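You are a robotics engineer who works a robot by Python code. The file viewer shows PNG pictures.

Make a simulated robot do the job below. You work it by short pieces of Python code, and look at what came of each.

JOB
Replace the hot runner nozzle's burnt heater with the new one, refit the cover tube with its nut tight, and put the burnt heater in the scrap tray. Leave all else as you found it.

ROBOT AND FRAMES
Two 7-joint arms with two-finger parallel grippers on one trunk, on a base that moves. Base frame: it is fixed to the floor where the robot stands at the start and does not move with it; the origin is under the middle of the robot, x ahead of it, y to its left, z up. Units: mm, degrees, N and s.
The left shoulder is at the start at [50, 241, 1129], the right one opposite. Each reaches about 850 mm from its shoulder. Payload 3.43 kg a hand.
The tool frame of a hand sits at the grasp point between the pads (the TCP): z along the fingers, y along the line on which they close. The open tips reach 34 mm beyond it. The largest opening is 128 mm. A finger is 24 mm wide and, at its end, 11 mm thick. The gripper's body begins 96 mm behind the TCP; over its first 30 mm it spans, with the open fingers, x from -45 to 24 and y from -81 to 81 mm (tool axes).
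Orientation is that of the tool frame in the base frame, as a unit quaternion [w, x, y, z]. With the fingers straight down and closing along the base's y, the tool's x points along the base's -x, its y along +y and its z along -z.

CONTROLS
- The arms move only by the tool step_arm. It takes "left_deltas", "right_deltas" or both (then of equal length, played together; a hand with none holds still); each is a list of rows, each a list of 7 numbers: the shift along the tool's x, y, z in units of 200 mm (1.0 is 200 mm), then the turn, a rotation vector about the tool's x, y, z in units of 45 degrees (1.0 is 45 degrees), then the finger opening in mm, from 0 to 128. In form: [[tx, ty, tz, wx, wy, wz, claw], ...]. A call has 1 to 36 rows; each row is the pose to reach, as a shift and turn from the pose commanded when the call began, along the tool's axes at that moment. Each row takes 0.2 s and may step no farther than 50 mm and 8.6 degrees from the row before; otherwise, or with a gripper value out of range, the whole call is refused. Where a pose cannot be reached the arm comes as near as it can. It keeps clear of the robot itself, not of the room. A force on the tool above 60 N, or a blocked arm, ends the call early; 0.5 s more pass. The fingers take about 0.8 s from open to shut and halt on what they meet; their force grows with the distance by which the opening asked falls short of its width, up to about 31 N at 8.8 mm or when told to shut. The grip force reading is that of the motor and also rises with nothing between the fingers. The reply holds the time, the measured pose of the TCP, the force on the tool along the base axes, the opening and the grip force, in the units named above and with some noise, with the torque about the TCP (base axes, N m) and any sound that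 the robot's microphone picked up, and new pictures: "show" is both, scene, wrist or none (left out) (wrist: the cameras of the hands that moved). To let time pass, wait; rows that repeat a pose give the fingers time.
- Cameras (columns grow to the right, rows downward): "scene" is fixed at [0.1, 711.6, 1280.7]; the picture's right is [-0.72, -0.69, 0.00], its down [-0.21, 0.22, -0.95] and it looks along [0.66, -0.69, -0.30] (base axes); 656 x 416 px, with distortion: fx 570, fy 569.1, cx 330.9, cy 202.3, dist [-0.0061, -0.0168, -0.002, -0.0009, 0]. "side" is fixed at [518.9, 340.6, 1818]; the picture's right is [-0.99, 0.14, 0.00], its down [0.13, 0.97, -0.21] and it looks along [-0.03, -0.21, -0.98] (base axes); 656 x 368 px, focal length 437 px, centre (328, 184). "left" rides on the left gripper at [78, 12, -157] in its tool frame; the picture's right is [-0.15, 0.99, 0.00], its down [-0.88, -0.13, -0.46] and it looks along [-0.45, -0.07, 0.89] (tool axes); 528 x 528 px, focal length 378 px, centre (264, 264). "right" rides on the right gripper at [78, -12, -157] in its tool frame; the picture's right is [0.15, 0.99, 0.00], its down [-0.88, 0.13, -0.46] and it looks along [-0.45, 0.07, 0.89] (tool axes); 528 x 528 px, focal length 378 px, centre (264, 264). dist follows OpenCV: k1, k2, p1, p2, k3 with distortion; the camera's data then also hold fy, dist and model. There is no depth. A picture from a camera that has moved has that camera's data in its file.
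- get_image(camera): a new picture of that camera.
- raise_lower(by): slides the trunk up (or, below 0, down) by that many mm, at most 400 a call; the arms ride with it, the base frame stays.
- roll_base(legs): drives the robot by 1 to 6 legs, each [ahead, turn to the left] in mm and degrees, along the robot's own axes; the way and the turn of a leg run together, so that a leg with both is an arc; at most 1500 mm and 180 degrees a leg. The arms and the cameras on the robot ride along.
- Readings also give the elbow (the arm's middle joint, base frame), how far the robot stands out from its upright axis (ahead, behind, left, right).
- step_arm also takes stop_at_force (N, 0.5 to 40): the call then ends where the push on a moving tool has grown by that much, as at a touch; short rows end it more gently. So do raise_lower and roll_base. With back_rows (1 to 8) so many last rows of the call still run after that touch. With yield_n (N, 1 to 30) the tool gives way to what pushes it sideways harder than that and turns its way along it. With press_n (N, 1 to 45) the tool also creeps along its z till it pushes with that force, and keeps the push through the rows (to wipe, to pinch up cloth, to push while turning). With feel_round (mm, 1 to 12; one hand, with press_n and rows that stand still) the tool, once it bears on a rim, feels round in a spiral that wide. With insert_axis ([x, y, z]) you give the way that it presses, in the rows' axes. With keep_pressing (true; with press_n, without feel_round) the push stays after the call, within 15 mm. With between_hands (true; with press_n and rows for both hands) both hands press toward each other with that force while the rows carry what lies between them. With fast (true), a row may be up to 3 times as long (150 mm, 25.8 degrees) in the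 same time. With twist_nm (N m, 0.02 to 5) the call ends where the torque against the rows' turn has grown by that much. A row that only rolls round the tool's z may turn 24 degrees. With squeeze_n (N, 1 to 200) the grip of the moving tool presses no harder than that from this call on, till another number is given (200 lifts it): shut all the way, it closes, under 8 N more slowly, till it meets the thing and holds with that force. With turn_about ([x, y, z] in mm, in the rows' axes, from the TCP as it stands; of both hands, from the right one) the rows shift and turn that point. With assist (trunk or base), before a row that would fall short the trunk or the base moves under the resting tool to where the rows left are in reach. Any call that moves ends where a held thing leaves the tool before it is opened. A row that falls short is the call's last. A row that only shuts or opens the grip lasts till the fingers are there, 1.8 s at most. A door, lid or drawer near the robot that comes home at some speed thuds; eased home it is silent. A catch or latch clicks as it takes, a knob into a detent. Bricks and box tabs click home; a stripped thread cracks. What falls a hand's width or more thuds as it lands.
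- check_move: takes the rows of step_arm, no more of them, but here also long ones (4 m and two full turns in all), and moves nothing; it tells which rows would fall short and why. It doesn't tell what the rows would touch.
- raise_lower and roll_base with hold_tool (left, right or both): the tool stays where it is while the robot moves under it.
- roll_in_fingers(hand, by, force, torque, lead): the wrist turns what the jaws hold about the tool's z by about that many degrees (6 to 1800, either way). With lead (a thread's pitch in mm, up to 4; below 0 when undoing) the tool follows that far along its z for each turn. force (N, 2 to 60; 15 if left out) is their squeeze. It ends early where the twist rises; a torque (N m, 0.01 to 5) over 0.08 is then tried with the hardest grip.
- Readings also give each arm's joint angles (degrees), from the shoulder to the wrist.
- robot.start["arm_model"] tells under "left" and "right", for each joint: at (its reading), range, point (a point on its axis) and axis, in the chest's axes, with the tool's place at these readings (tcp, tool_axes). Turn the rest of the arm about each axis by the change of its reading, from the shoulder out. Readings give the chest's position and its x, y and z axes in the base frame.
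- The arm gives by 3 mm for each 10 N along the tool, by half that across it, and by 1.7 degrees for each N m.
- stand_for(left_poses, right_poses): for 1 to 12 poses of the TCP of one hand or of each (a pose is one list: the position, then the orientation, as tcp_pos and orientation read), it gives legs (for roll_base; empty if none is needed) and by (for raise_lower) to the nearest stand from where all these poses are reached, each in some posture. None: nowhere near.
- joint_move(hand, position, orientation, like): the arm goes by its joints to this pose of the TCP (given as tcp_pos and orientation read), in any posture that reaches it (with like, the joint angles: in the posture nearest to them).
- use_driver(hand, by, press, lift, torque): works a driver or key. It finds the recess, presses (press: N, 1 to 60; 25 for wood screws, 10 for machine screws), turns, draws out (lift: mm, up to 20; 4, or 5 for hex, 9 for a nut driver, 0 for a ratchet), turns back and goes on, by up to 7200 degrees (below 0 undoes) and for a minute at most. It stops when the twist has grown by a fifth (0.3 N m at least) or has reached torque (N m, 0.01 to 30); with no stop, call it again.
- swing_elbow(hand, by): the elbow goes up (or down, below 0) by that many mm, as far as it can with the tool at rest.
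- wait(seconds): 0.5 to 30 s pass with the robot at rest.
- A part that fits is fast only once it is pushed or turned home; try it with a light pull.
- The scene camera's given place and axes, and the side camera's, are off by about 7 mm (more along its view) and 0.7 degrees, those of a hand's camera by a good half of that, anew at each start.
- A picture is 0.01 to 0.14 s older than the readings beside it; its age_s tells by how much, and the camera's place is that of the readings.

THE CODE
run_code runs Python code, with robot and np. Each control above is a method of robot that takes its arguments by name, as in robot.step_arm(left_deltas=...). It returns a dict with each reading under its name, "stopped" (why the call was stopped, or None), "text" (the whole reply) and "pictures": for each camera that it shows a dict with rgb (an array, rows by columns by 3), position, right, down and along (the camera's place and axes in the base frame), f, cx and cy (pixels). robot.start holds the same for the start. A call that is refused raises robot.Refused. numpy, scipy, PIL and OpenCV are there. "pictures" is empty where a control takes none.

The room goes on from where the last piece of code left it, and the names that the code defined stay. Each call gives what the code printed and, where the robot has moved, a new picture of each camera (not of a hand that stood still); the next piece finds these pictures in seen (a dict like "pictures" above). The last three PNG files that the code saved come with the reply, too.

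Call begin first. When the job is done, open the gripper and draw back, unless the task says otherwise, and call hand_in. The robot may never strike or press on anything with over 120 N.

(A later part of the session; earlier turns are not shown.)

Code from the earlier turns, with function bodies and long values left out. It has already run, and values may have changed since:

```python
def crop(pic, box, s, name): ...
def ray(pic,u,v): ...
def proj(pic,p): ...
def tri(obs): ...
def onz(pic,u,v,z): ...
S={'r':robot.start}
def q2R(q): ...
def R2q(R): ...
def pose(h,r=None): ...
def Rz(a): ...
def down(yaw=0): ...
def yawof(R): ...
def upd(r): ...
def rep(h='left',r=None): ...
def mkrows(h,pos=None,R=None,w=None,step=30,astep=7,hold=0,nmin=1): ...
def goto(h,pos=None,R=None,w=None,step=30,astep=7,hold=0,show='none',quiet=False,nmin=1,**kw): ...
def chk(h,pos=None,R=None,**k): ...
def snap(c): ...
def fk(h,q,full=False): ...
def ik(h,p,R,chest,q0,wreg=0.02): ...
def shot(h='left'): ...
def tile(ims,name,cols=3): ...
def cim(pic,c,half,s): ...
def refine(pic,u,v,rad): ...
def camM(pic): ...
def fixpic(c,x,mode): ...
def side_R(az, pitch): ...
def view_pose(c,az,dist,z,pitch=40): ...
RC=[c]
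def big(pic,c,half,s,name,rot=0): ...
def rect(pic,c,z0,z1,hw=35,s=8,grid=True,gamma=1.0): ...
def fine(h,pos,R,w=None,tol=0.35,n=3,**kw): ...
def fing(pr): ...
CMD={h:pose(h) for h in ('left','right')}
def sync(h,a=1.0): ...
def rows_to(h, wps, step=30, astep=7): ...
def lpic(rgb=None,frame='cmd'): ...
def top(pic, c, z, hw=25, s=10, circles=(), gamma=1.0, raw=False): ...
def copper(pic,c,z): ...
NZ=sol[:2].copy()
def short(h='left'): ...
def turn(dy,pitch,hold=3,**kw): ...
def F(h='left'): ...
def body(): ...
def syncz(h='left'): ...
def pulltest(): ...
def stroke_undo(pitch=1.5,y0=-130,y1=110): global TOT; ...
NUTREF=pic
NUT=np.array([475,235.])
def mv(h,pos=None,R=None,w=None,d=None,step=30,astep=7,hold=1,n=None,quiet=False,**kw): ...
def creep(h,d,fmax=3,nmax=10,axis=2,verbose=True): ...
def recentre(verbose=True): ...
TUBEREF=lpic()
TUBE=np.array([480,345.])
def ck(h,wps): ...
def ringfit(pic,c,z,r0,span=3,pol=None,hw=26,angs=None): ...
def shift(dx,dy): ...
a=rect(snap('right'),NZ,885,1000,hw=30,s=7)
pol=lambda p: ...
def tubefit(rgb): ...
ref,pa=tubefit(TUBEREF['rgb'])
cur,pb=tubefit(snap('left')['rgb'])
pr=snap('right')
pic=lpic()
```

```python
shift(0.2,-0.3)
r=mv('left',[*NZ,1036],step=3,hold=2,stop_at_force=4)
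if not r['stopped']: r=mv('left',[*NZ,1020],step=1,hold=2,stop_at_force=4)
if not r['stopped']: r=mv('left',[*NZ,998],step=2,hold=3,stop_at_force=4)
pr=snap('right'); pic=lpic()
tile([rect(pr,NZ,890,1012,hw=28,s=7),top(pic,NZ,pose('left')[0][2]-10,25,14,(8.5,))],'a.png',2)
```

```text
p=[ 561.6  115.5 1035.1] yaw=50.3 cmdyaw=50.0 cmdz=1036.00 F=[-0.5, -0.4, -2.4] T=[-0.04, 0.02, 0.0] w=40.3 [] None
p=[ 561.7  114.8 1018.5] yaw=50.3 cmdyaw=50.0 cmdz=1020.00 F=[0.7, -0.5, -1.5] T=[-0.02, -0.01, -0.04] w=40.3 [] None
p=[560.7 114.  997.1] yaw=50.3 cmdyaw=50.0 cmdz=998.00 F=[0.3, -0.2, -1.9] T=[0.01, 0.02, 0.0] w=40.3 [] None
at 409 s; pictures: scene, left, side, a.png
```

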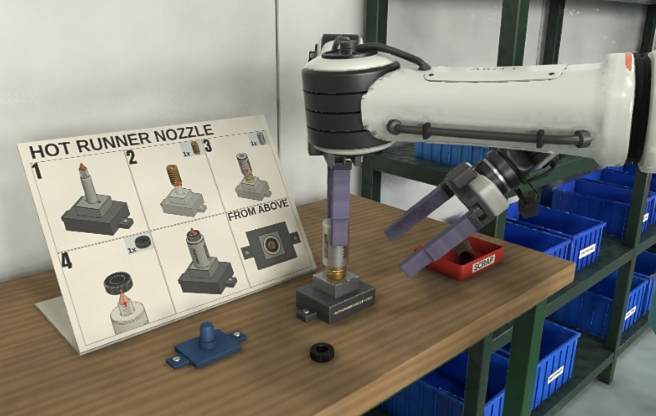

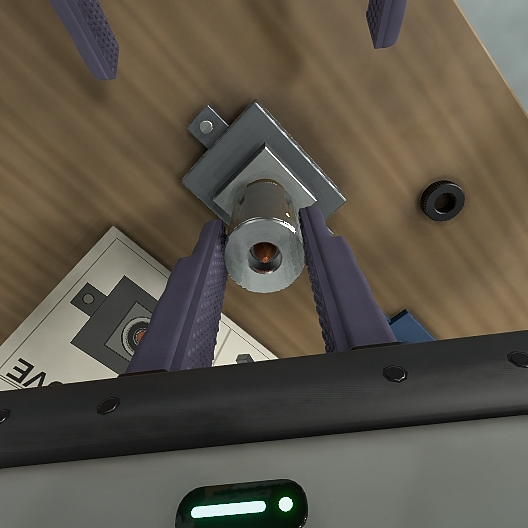

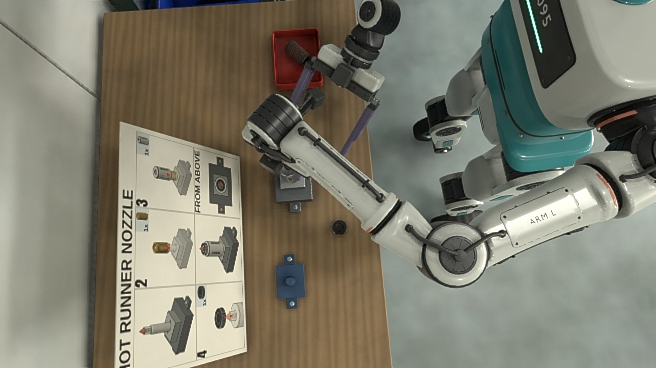

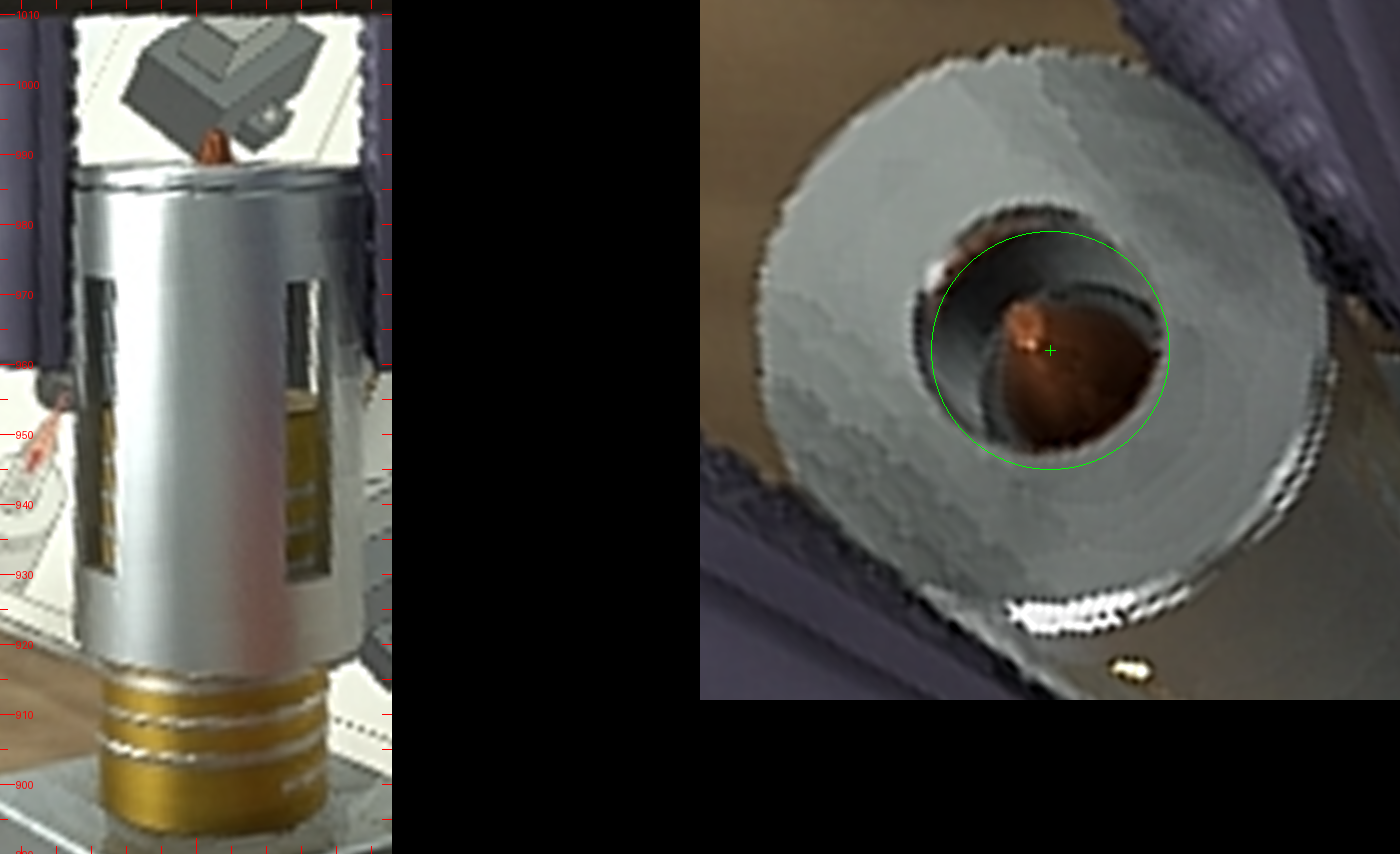

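```python
shift(-0.3,0.3)
r=mv('left',[*NZ,984],step=0.8,hold=2,stop_at_force=5)
if not r['stopped']:
    r=mv('left',[*NZ,966],step=0.8,hold=2,stop_at_force=6)
    if pose('left')[0][2]<977: print(creep('left',[0,0,-1],6,6))
pr=snap('right')
tile([rect(pr,NZ,885,1000,hw=28,s=8),rect(RC[0]['pic'],NZ,885,1000,hw=28,s=8)],'a.png',2)
```

```text
p=[561.3 114.8 991.5] yaw=50.1 cmdyaw=50.0 cmdz=991.49 F=[-2.5, -2.2, -0.5] T=[-0.05, 0.05, -0.01] w=40.3 ["stopped in row 12 (left hand): the force on the tool changed by as much as was asked; the commanded pose now lies on the row's line, as far along as the tool got"] stopped in row 12 (left hand): the force on the tool changed by as much as was asked; the commanded pose now lies on the row's line, as far along as the tool got
at 412 s; pictures: scene, left, side, a.png
```

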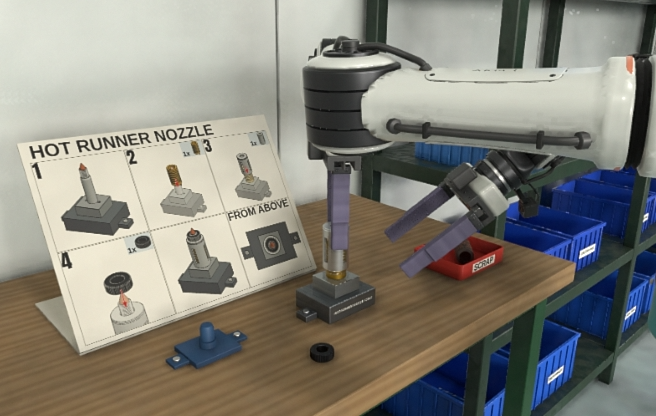

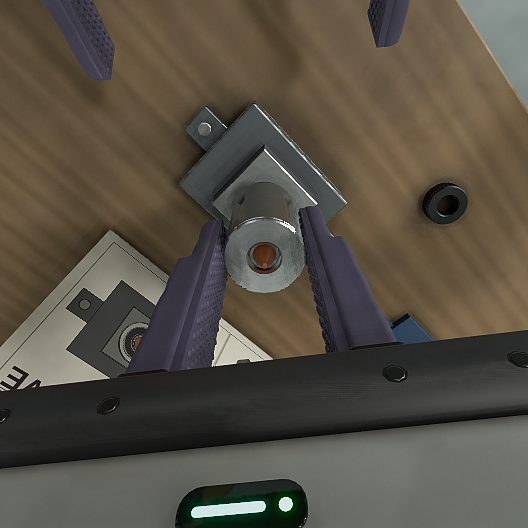

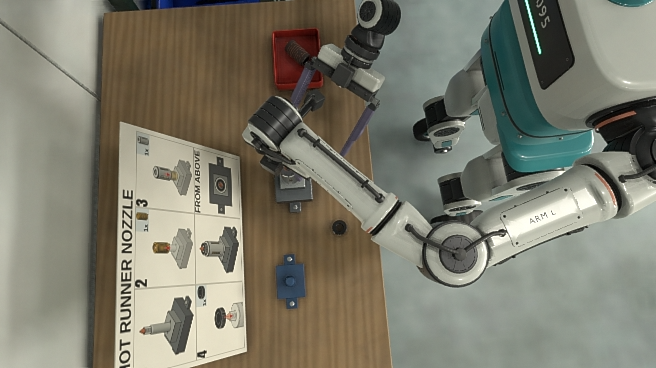

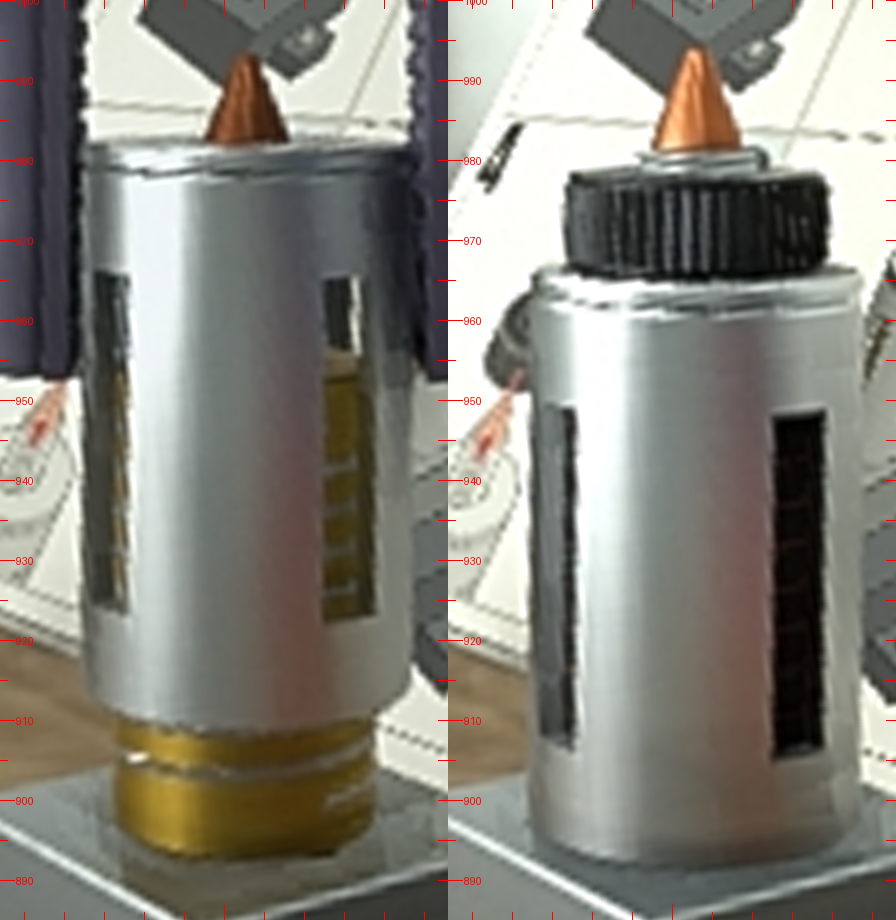

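```python
shift(-0.6,-0.55)
mv('left',[*NZ,991],hold=3)
r=mv('left',[*NZ,980],step=0.8,hold=2,stop_at_force=6)
if not r['stopped']:
    r=mv('left',[*NZ,966],step=0.8,hold=2,stop_at_force=6)
    if pose('left')[0][2]<977: print(creep('left',[0,0,-1],6,6))
pr=snap('right')
tile([rect(pr,NZ,885,1000,hw=28,s=8),rect(RC[0]['pic'],NZ,885,1000,hw=28,s=8)],'a.png',2)
```

```text
p=[561.2 114.8 991.3] yaw=50.2 cmdyaw=50.0 cmdz=991.00 F=[-2.0, -1.4, -0.9] T=[0.0, -0.01, 0.01] w=40.3 [] None
p=[560.1 113.9 979.2] yaw=50.2 cmdyaw=50.0 cmdz=980.00 F=[0.3, -2.1, -0.9] T=[-0.04, 0.01, 0.01] w=40.3 [] None
p=[560.7 115.  975.2] yaw=50.2 cmdyaw=50.0 cmdz=975.20 F=[0.2, -1.6, -0.9] T=[0.01, -0.01, 0.02] w=40.3 ["stopped in row 11 (left hand): the force on the tool changed by as much as was asked; the commanded pose now lies on the row's line, as far along as the tool got"] stopped in row 11 (left hand): the force on the tool changed by as much as was asked; the commanded pose now lies on the row's line, as far along as the tool got
p=[560.6 114.9 975.1] yaw=50.2 cmdyaw=50.0 cmdz=974.20 F=[0.1, -0.5, 1.9] T=[0.03, -0.05, 0.01] w=40.3 [] None
p=[560.6 114.9 975.1] yaw=50.2 cmdyaw=50.0 cmdz=973.20 F=[-0.1, -0.2, 4.3] T=[0.05, -0.08, 0.0] w=40.3 [] None
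p=[560.5 114.9 975.1] yaw=50.2 cmdyaw=50.0 cmdz=972.20 F=[1.5, -1.1, 6.2] T=[0.14, 0.01, 0.0] w=40.3 [] None
True
at 422 s; pictures: scene, left, side, a.png
```

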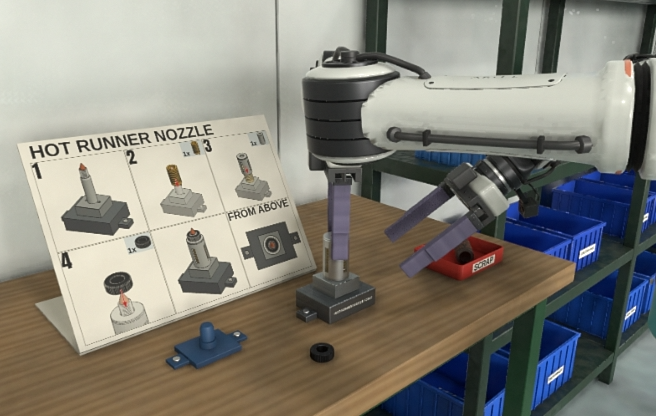

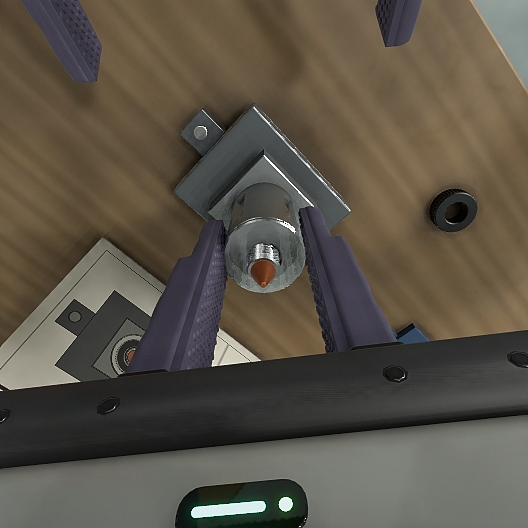

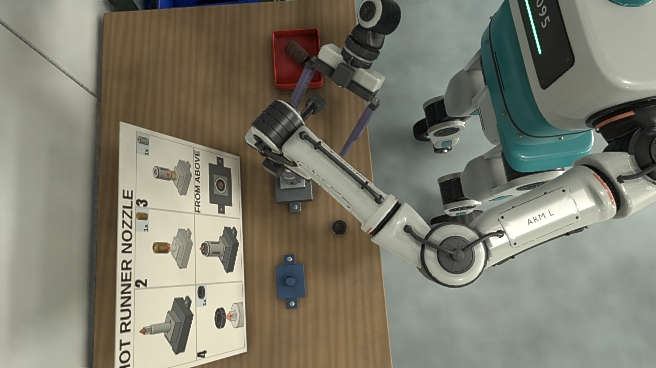

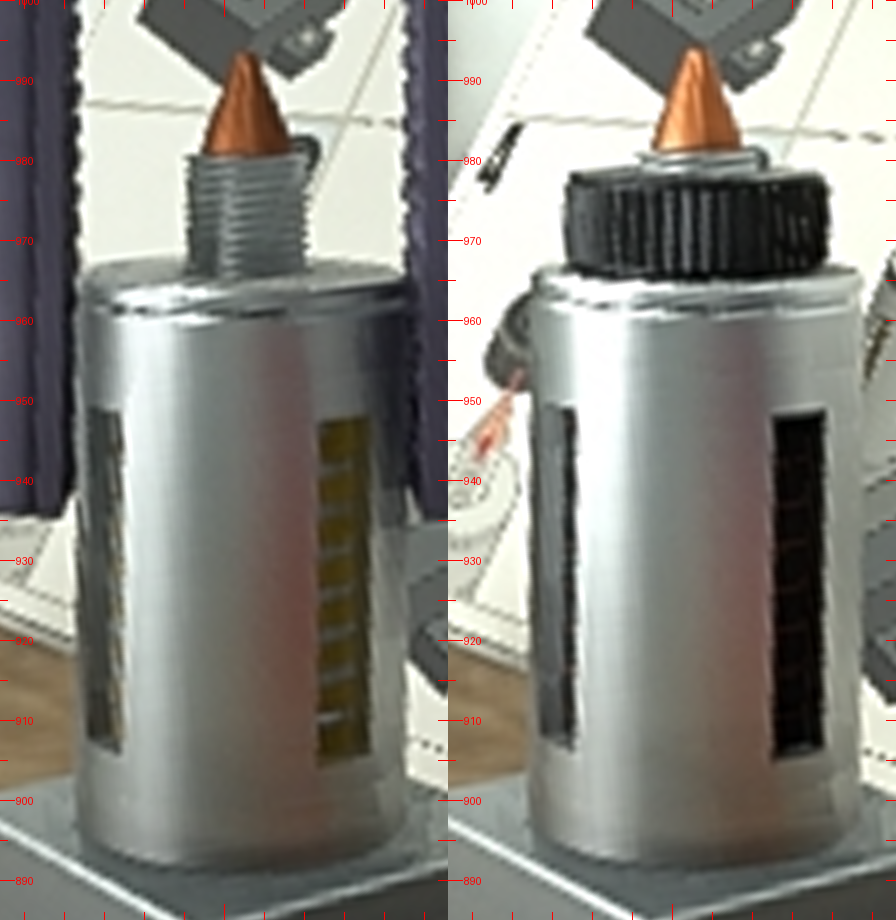

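```python
mv('left',d=[0,0,2.2],hold=2)
mv('left',w=62,hold=2); syncz()
mv('left',[*NZ,1010],step=15,hold=2,quiet=True); syncz()
mv('left',[*NZ,1010],hold=2); syncz(); recentre()
mv('left',[*NZ,1060],quiet=True)
mv('left',[*NUT,1060],down(0),w=50,quiet=True); syncz()
mv('left',[*NUT,900],step=25,hold=2,quiet=True); syncz()
mv('left',[*NUT,886],step=5,hold=2); syncz()
def nutfit(rgb):
    pic=lpic(rgb,frame=(np.array([0,0,0.]),down(0)))
    return ringfit(pic,[0,0],-27,16,3,lambda p:np.clip(p[:,0],15,60),angs=np.r_[np.arange(-60,61,4)])[0], pic
ref,pa=nutfit(NUTREF['rgb']); cur,pb=nutfit(snap('left')['rgb']); print(ref,cur)
tile([top(pa,[0,0],-27,24,14,(8.5,16),gamma=.7),top(pb,[0,0],-27,24,14,(8.5,16),gamma=.7)],'a.png',2)
```

```text
p=[560.5 114.9 975.1] yaw=50.2 cmdyaw=50.0 cmdz=974.40 F=[1.7, -1.3, 1.8] T=[0.08, -0.01, -0.01] w=40.3 [] None
p=[560.6 115.  975.2] yaw=50.2 cmdyaw=50.0 cmdz=974.40 F=[-0.1, -0.1, 0.5] T=[0.01, -0.01, 0.01] w=62.3 [] None
p=[ 559.3  114.9 1010.5] yaw=50.2 cmdyaw=50.0 cmdz=1010.00 F=[-0.2, -0.4, -0.1] T=[0.0, -0.01, -0.02] w=62.3 [] None
recentre by [-0.34 -0.47]
p=[475.  234.5 885.7] yaw=-0.1 cmdyaw=0.0 cmdz=886.00 F=[-0.1, 0.6, -0.1] T=[-0.01, 0.01, 0.02] w=50.5 [] None
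[-1.5  -0.44 15.48] [-2.02  0.06 15.47]
at 432 s; pictures: scene, left, side, a.png
```

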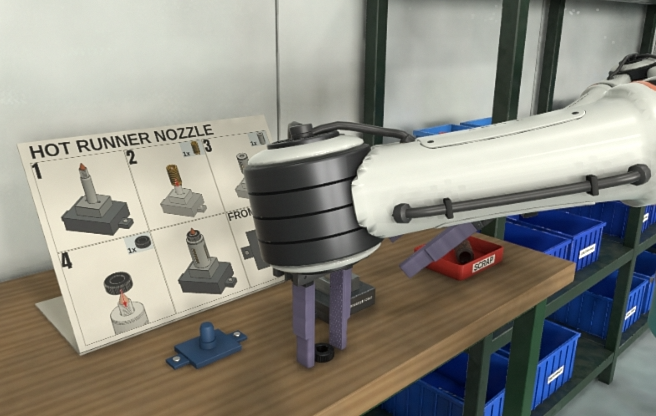

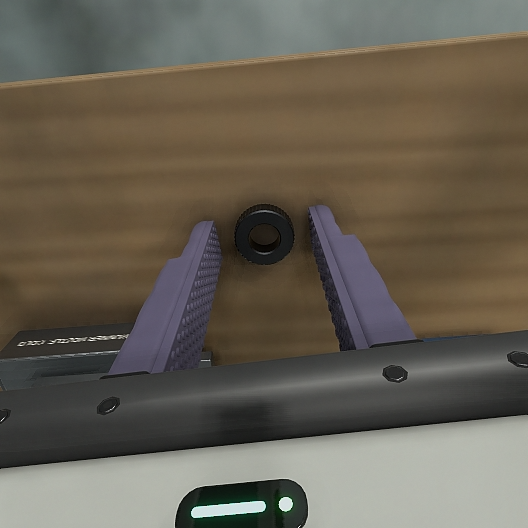

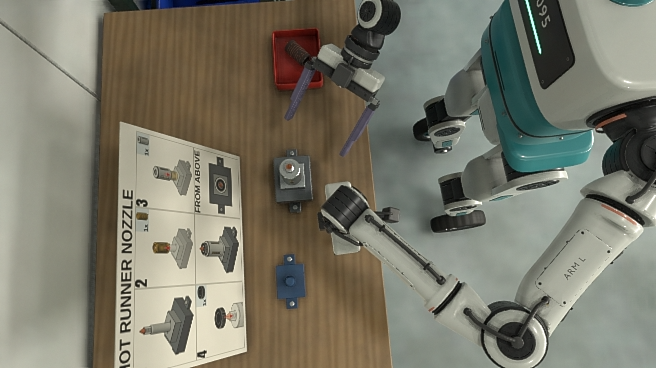

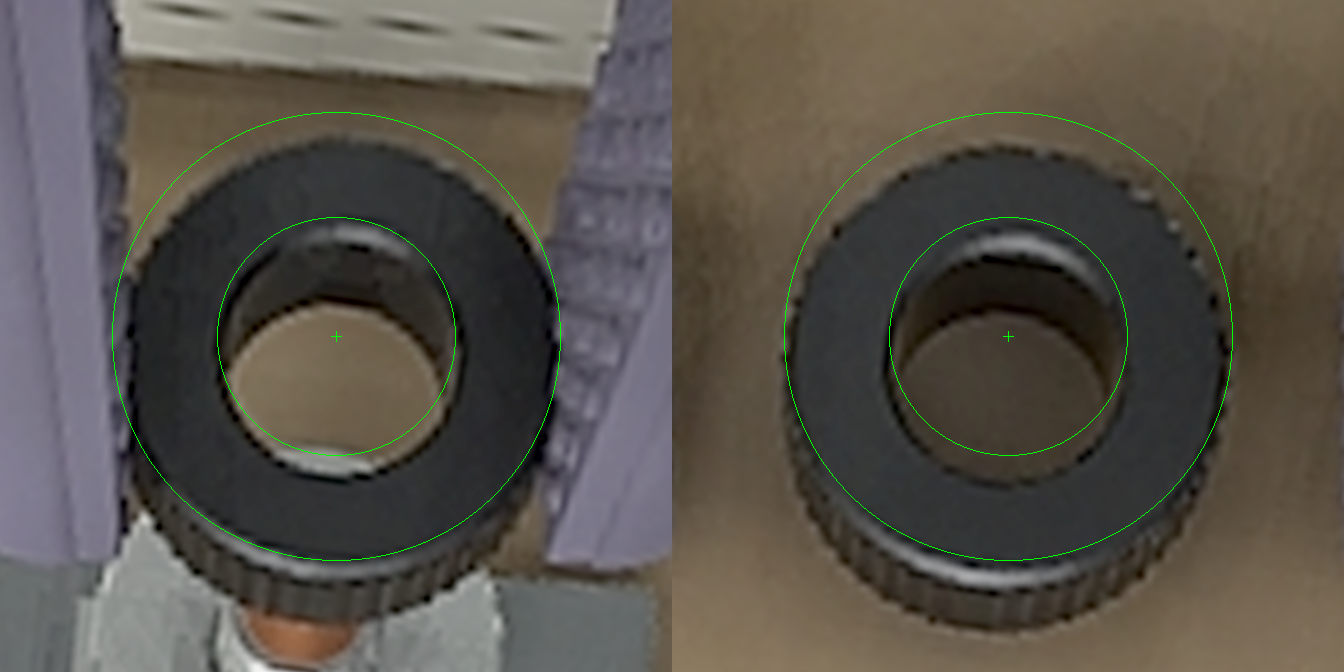

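```python
mv('left',d=[-0.5,0.5,-0.3],hold=2,quiet=True)
mv('left',w=0,hold=3); print(nutfit(snap('left')['rgb'])[0])
mv('left',d=[0,0,20],step=5,quiet=True); mv('left',[*NUT,1065],quiet=True)
mv('left',[*NZ,1065],down(50),quiet=True,step=20); syncz()
mv('left',[*NZ,1040],hold=2,step=8,quiet=True); syncz()
mv('left',[*NZ,1026],hold=3,step=2,stop_at_force=3); syncz()
pr=snap('right'); pic=lpic()
tile([rect(pr,NZ,950,1010,hw=28,s=12),top(pic,NZ,963,30,12,(8,20.5))],'a.png',2)
```

```text
p=[473.8 234.8 885.6] yaw=-0.1 cmdyaw=0.0 cmdz=885.40 F=[-0.4, 0.1, -0.3] T=[0.01, 0.01, -0.01] w=30.5 [] None
[-1.   -0.33 15.68]
p=[ 561.7  116.2 1026. ] yaw=49.8 cmdyaw=50.0 cmdz=1026.00 F=[-0.3, 0.0, -0.4] T=[0.06, 0.01, 0.02] w=30.5 [] None
at 442 s; pictures: scene, left, side, a.png
```

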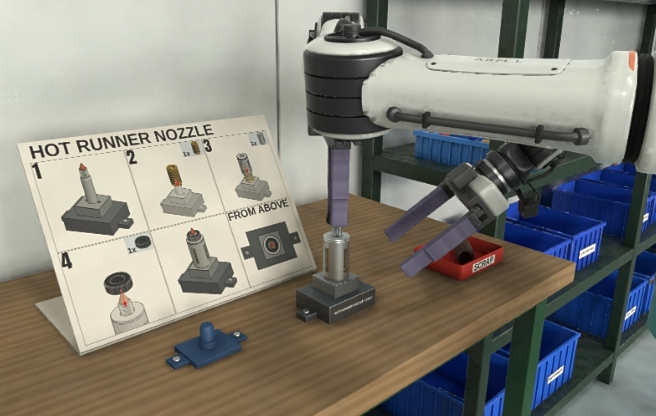

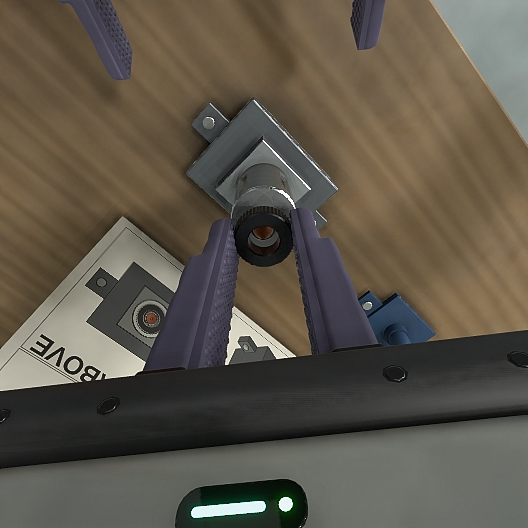

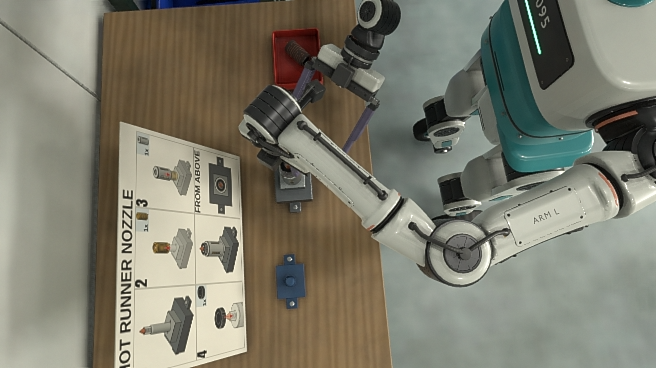

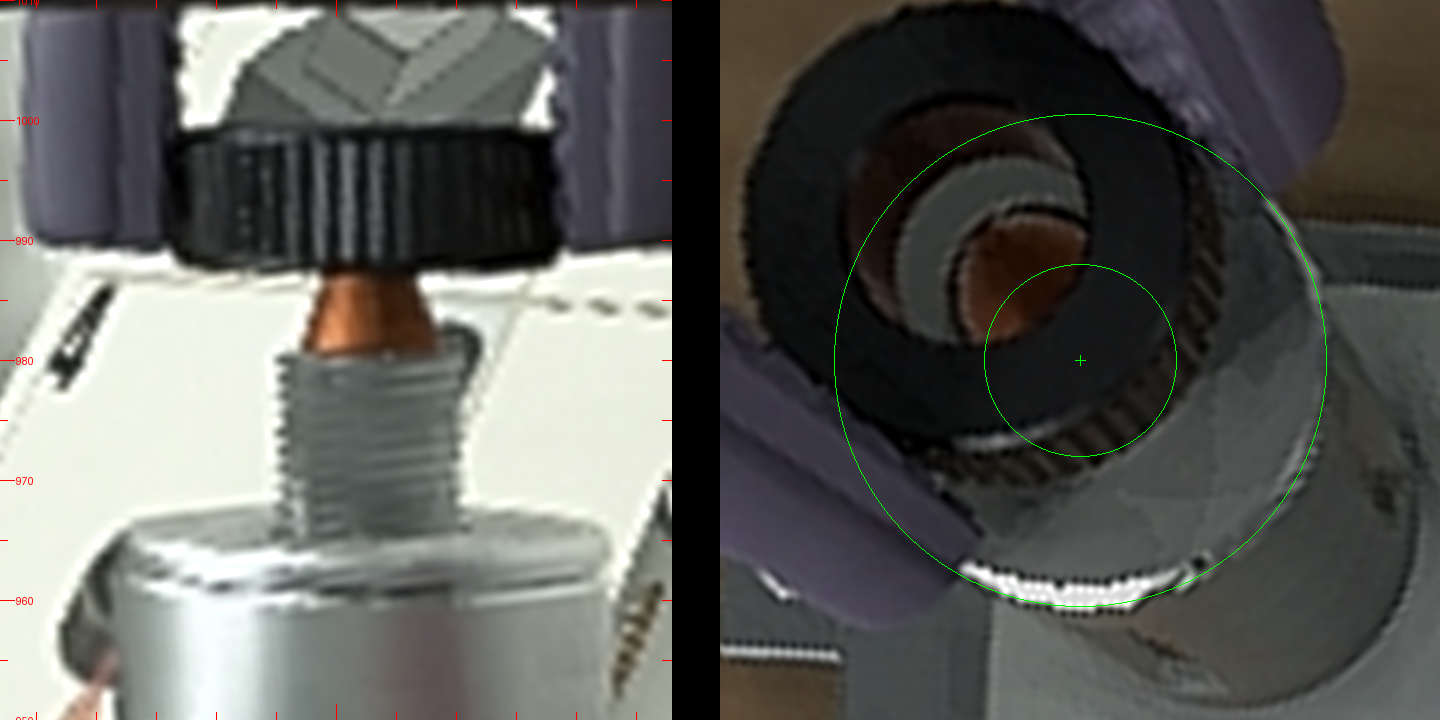

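```python
shift(0.3,-0.4)
mv('left',[*NZ,1024],hold=2,quiet=True)
r=mv('left',[*NZ,1004],step=0.7,hold=2,stop_at_force=4)
pr=snap('right'); pic=lpic()
tile([rect(pr,NZ,950,1010,hw=28,s=12),top(pic,NZ,982,24,15,(8,16),gamma=.7)],'a.png',2)
```

```text
p=[ 561.2  114.7 1009. ] yaw=49.8 cmdyaw=50.0 cmdz=1009.00 F=[0.6, -0.3, 0.3] T=[0.08, -0.02, -0.03] w=30.5 ["stopped in row 25 (left hand): the force on the tool changed by as much as was asked; the commanded pose now lies on the row's line, as far along as the tool got"] stopped in row 25 (left hand): the force on the tool changed by as much as was asked; the commanded pose now lies on the row's line, as far along as the tool got
at 448 s; pictures: scene, left, side, a.png
```

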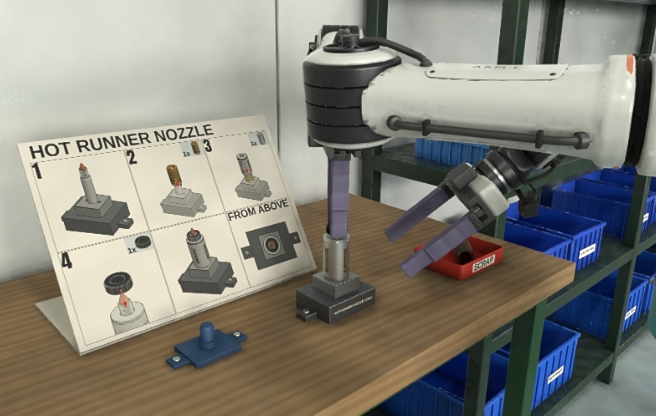

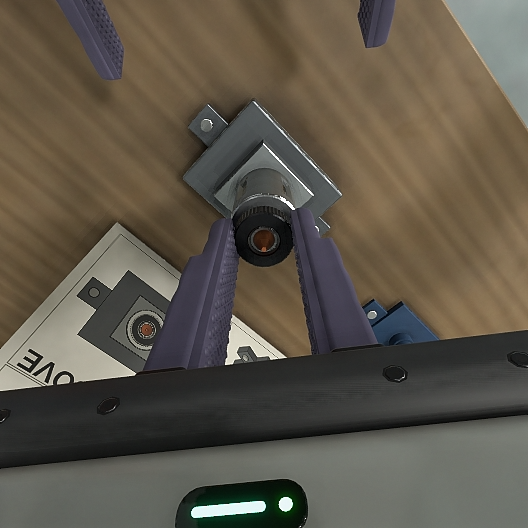

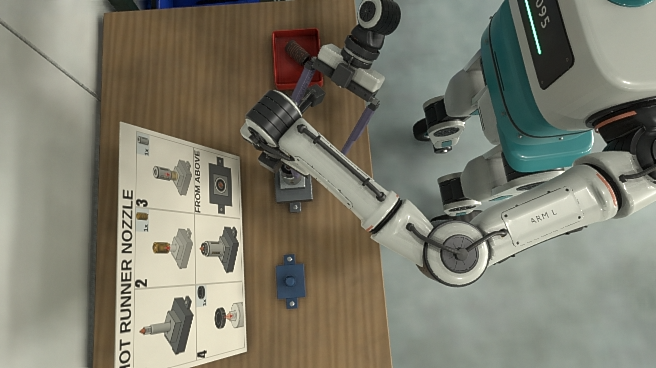

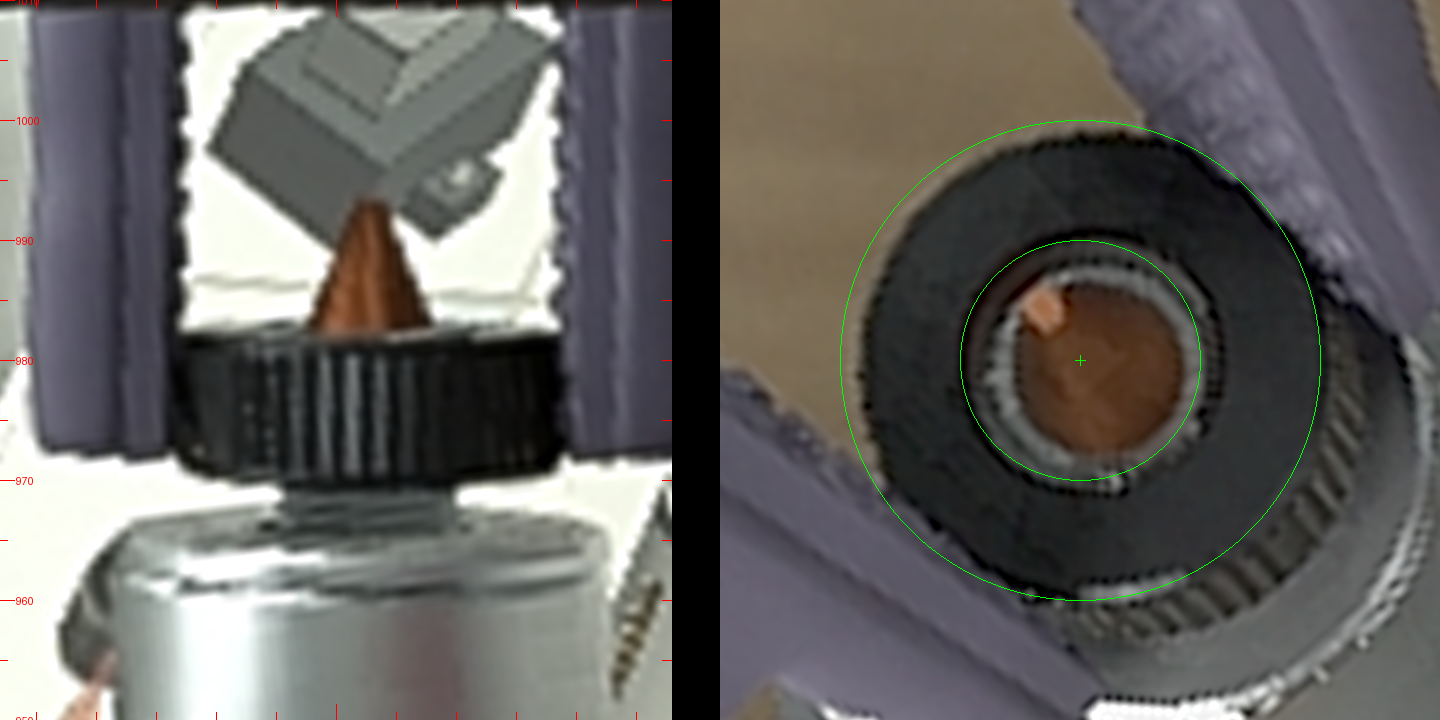

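```python
print(creep('left',[0,0,-0.7],3,6))
turn(60,0)
TIN=0
for k in range(3):
    r=turn(-80,1.5,twist_nm=0.15); TIN+=80
    if r['stopped']: break
    if F()[2]<2: creep('left',[0,0,-0.7],2.5,4)
print('free?',pulltest())
rect(snap('right'),NZ,950,1010,hw=28,s=12).save('a.png')
```

```text
p=[ 561.2  114.7 1009. ] yaw=49.8 cmdyaw=50.0 cmdz=1008.30 F=[0.1, 0.3, 0.0] T=[0.04, 0.0, -0.02] w=30.5 [] None
p=[ 561.2  114.7 1009. ] yaw=49.8 cmdyaw=50.0 cmdz=1007.60 F=[0.7, 0.4, 3.0] T=[0.03, 0.05, 0.0] w=30.5 [] None
p=[ 561.1  114.7 1009. ] yaw=49.8 cmdyaw=50.0 cmdz=1006.90 F=[-0.1, 0.1, 3.6] T=[0.05, 0.05, 0.02] w=30.5 [] None
True
p=[ 561.3  116.4 1007.9] yaw=109.5 cmdyaw=110.0 cmdz=1006.90 F=[0.5, 1.0, 0.7] T=[-0.02, 0.01, -0.26] w=31.0 [] None
p=[ 561.8  116.2 1007.6] yaw=30.0 cmdyaw=30.0 cmdz=1006.57 F=[2.5, 1.2, 0.3] T=[0.0, 0.04, 0.03] w=31.0 [] None
p=[ 561.8  116.2 1007.6] yaw=30.0 cmdyaw=30.0 cmdz=1005.87 F=[2.0, 1.9, 0.0] T=[0.02, 0.06, 0.03] w=31.0 [] None
p=[ 561.8  116.2 1007.6] yaw=30.0 cmdyaw=30.0 cmdz=1005.17 F=[1.9, 2.1, 2.2] T=[0.03, 0.04, -0.03] w=31.0 [] None
p=[ 561.8  116.2 1007.6] yaw=30.0 cmdyaw=30.0 cmdz=1004.47 F=[1.6, 2.7, 3.3] T=[0.01, 0.09, 0.02] w=31.0 [] None
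p=[ 561.8  115.  1006.9] yaw=-50.2 cmdyaw=-50.0 cmdz=1004.13 F=[0.7, 1.3, 4.6] T=[0.04, 0.07, 0.03] w=31.0 [] None
p=[ 561.5  114.9 1006.6] yaw=-130.2 cmdyaw=-130.0 cmdz=1003.80 F=[0.9, 2.0, 5.5] T=[0.05, 0.08, 0.04] w=31.0 [] None
p=[ 561.5  115.  1006.6] yaw=-129.9 cmdyaw=-130.0 cmdz=1008.30 F=[-1.1, 0.0, -4.8] T=[-0.01, -0.04, -0.01] w=31.0 [] None
free? False
at 469 s; pictures: scene, left, side, a.png
```

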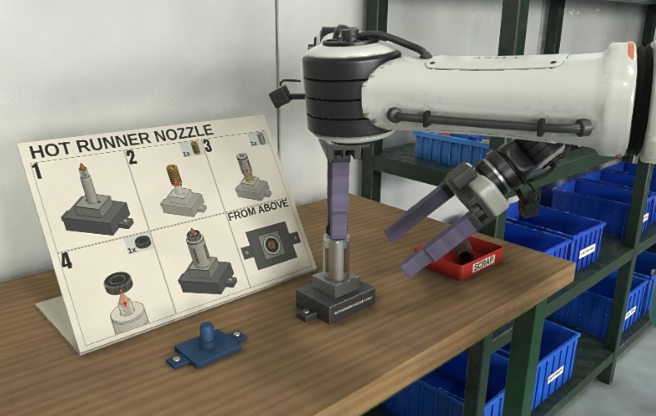

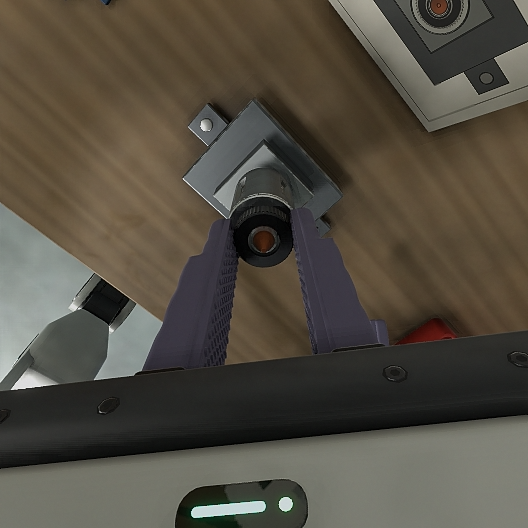

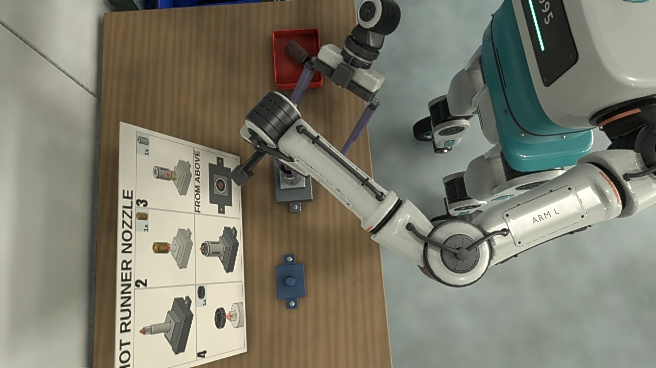

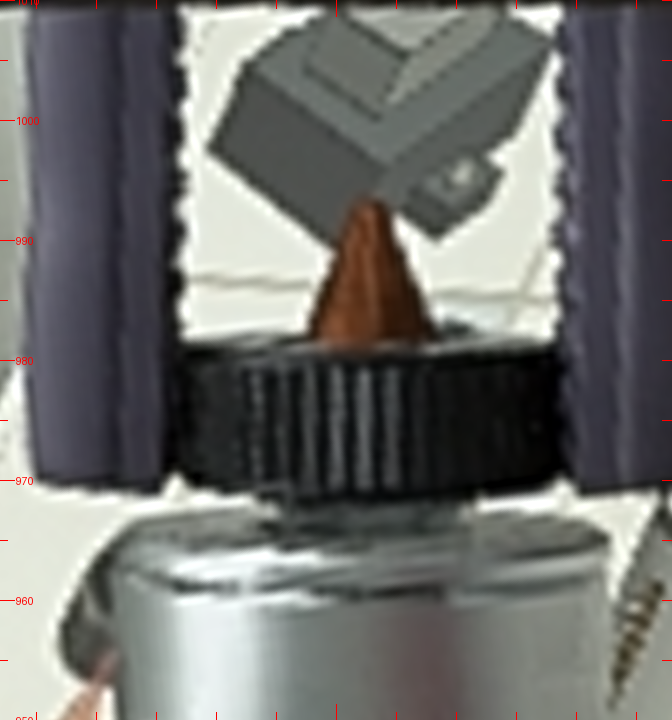

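```python
def stroke_in(y0=110,y1=-130,pitch=1.5,tw=0.12):
    global TIN
    mv('left',w=44,hold=2,quiet=True); syncz()
    turn(y0-yawof(CMD['left'][1]),0,hold=1); syncz()
    zt=1004.9+max(0,1080-TIN)/360*pitch
    mv('left',[*NZ,zt],hold=2,quiet=True); syncz(); mv('left',[*NZ,zt],hold=1,quiet=True)
    mv('left',w=0,hold=3,quiet=True); short()
    for k in range(2):
        ya=yawof(CMD['left'][1])
        r=turn((y1-y0)/2,pitch,twist_nm=tw,astep=5)
        TIN+=ya-yawof(CMD['left'][1])
        if r['stopped']: print('TIN',TIN); return True
    print('TIN',TIN); return False
ims=[]
for k in range(2):
    st=stroke_in(); ims.append(rect(snap('right'),NZ,950,1000,hw=28,s=12))
    if st: break
tile(ims,'a.png',2)
```

```text
p=[ 562.1  115.9 1007. ] yaw=110.0 cmdyaw=110.0 cmdz=1007.30 F=[1.0, 0.1, -0.2] T=[-0.03, 0.02, -0.03] w=44.0 [] None
p=[ 561.5  115.2 1010. ] yaw=109.9 cmdyaw=110.0 cmdz=1008.40 F=[1.7, -0.5, 1.6] T=[-0.07, -0.04, 0.02] w=30.7 [] None
p=[ 561.2  115.7 1009.5] yaw=-9.8 cmdyaw=-10.0 cmdz=1007.90 F=[0.3, 0.8, 2.6] T=[0.04, -0.02, 0.02] w=30.7 [] None
p=[ 561.7  114.5 1007.6] yaw=-129.9 cmdyaw=-130.0 cmdz=1007.40 F=[2.4, 2.2, 2.5] T=[0.08, 0.04, 0.03] w=30.7 [] None
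TIN 480.0
p=[ 560.5  114.6 1006.7] yaw=110.0 cmdyaw=110.0 cmdz=1007.50 F=[0.3, 0.6, 0.5] T=[0.01, -0.02, 0.0] w=44.3 [] None
p=[ 562.   114.8 1007.2] yaw=110.0 cmdyaw=110.0 cmdz=1007.40 F=[2.6, 0.5, 0.0] T=[0.03, -0.11, -0.03] w=30.4 [] None
p=[ 562.1  114.8 1006.7] yaw=-10.2 cmdyaw=-10.0 cmdz=1006.90 F=[0.3, 0.0, -0.7] T=[0.0, -0.02, -0.03] w=30.4 [] None
p=[ 561.6  115.6 1007.8] yaw=-130.1 cmdyaw=-130.0 cmdz=1006.40 F=[1.3, 0.4, -0.7] T=[-0.02, -0.07, 0.01] w=30.4 [] None
TIN 720.0
at 517 s; pictures: scene, right, side, a.png
```

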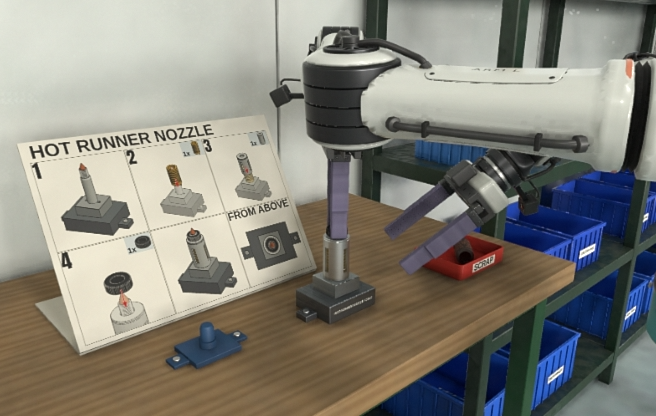

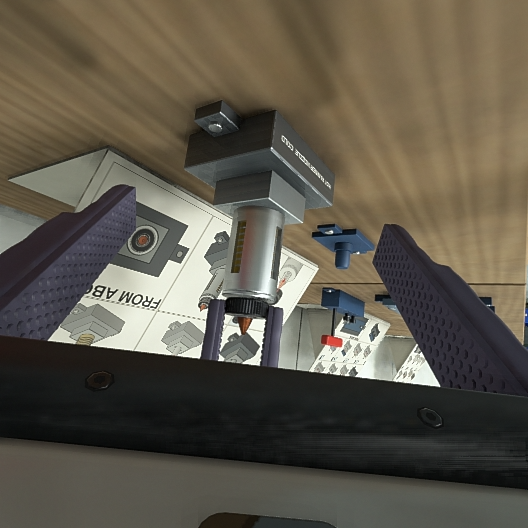

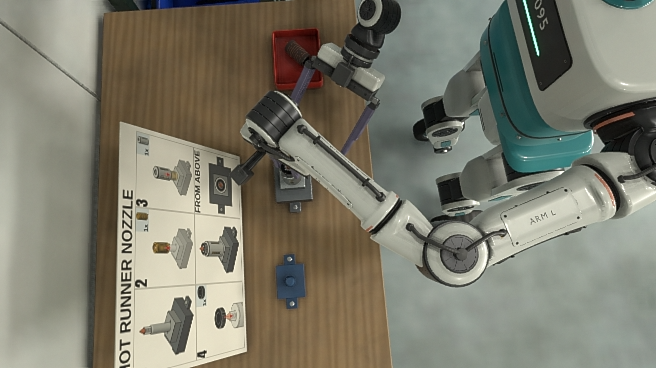

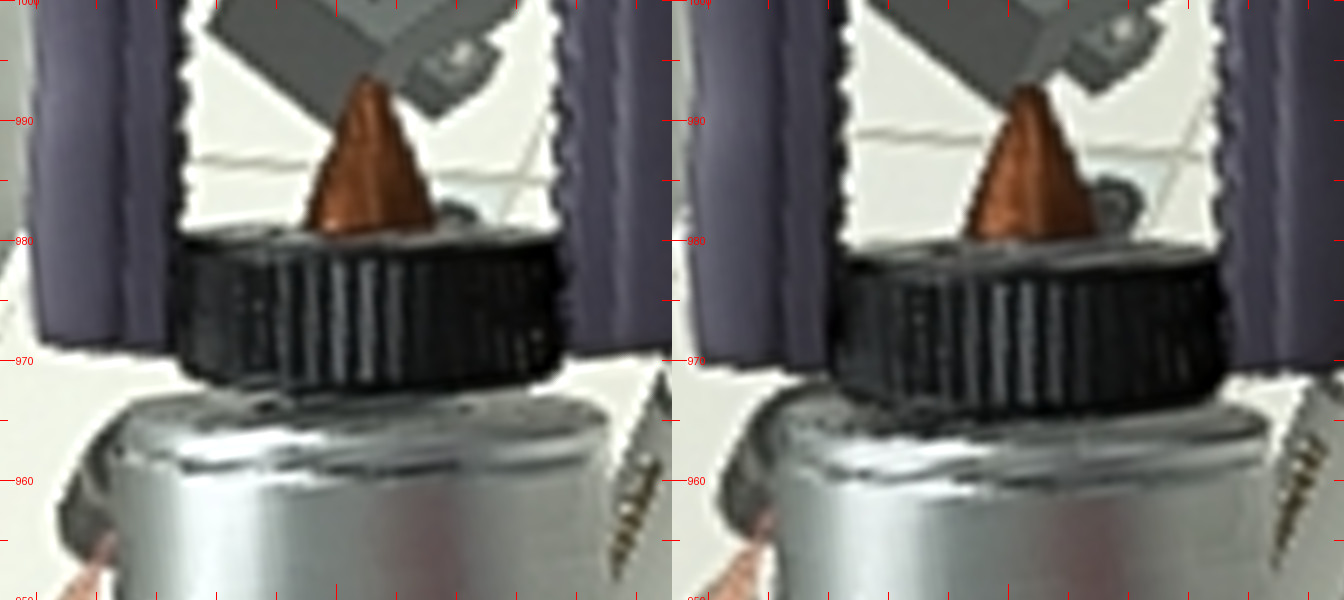

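```python
ims=[]
for k in range(2):
    st=stroke_in(); ims.append(rect(snap('right'),NZ,950,1000,hw=28,s=12))
    if st: break
print(S['r']['text'])
tile(ims,'a.png',2)
```

```text
p=[ 561.8  115.  1007.5] yaw=110.1 cmdyaw=110.0 cmdz=1007.60 F=[-0.2, -0.9, -0.3] T=[-0.01, -0.01, 0.0] w=44.6 [] None
p=[ 561.8  114.8 1006.4] yaw=110.1 cmdyaw=110.0 cmdz=1006.40 F=[-0.1, 0.6, -0.7] T=[0.02, 0.01, 0.0] w=30.9 [] None
p=[ 561.4  115.2 1005.9] yaw=-10.1 cmdyaw=-10.0 cmdz=1005.90 F=[0.1, 0.2, -0.8] T=[0.0, -0.02, -0.04] w=30.9 [] None
p=[ 562.7  115.3 1005.8] yaw=-129.9 cmdyaw=-130.0 cmdz=1005.40 F=[2.2, 1.5, 0.1] T=[0.02, -0.04, -0.01] w=30.9 [] None
TIN 960.0
p=[ 561.2  114.3 1004.6] yaw=110.4 cmdyaw=110.0 cmdz=1004.40 F=[0.1, 0.2, 0.0] T=[-0.04, 0.0, -0.02] w=44.1 [] None
p=[ 561.7  115.3 1004. ] yaw=110.4 cmdyaw=110.0 cmdz=1005.40 F=[1.4, 1.3, 0.2] T=[0.0, 0.02, -0.01] w=30.2 [] None
p=[ 561.6  116.  1003.2] yaw=-8.9 cmdyaw=-8.9 cmdz=1004.90 F=[0.1, 0.5, 0.0] T=[0.04, 0.0, -0.14] w=30.2 ['stopped in row 26 (left hand): the torque grew by the amount asked; the commanded pose is now the measured one'] stopped in row 26 (left hand): the torque grew by the amount asked; the commanded pose is now the measured one
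p=[ 561.6  116.  1003.2] yaw=-8.9 cmdyaw=-8.9 cmdz=1004.90 F=[0.1, 0.5, 0.0] T=[0.04, 0.0, -0.14] w=30.2 ['stopped in row 26 (left hand): the torque grew by the amount asked; the commanded pose is now the measured one'] stopped in row 26 (left hand): the torque grew by the amount asked; the commanded pose is now the measured one
TIN 1078.946720192767
time: 558.3
left_tcp_pos: [561.6, 116.0, 1003.2]
left_orientation: [0.001, 0.078, 0.997, -0.001]
left_contact_force: [0.1, 0.5, 0.0]
left_wrist_torque: [0.04, 0.0, -0.14]
left_width: 30.2
left_grip_force: 31.1
left_joint angles: [85.6, 19.2, -77.5, 68.6, 82.1, -98.6, 39.4]
left_elbow: [350.4, 326.0, 1197.3]
right_tcp_pos: [481.9, 26.2, 960.5]
right_orientation: [0.389, -0.368, 0.827, 0.17]
right_contact_force: [-0.4, -0.3, 0.3]
right_wrist_torque: [0.01, -0.01, 0.0]
right_width: 128.3
right_grip_force: 0.1
right_joint angles: [83.7, 33.7, -103.2, 117.0, -145.9, 43.2, -119.3]
right_elbow: [315.9, -396.9, 1182.2]
left joints allow a turn about the tool's z of: [210.0, -130.0]
trunk travel left (down, up): [-383.0, 18.0]
robot x, y, heading: [3.2, 2.9, 0.1]
stands out: [609.0, 280.0, 394.0, 460.0]
chest position: [0.9, -0.1, 1216.0]
chest axes: [[1.0, 0.0, 0.0], [0.0, 1.0, 0.0], [0.0, 0.0, 1.0]]
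stopped in row 26 (left hand): the torque grew by the amount asked; the commanded pose is now the measured one
at 558 s; pictures: scene, left, side, a.png
```

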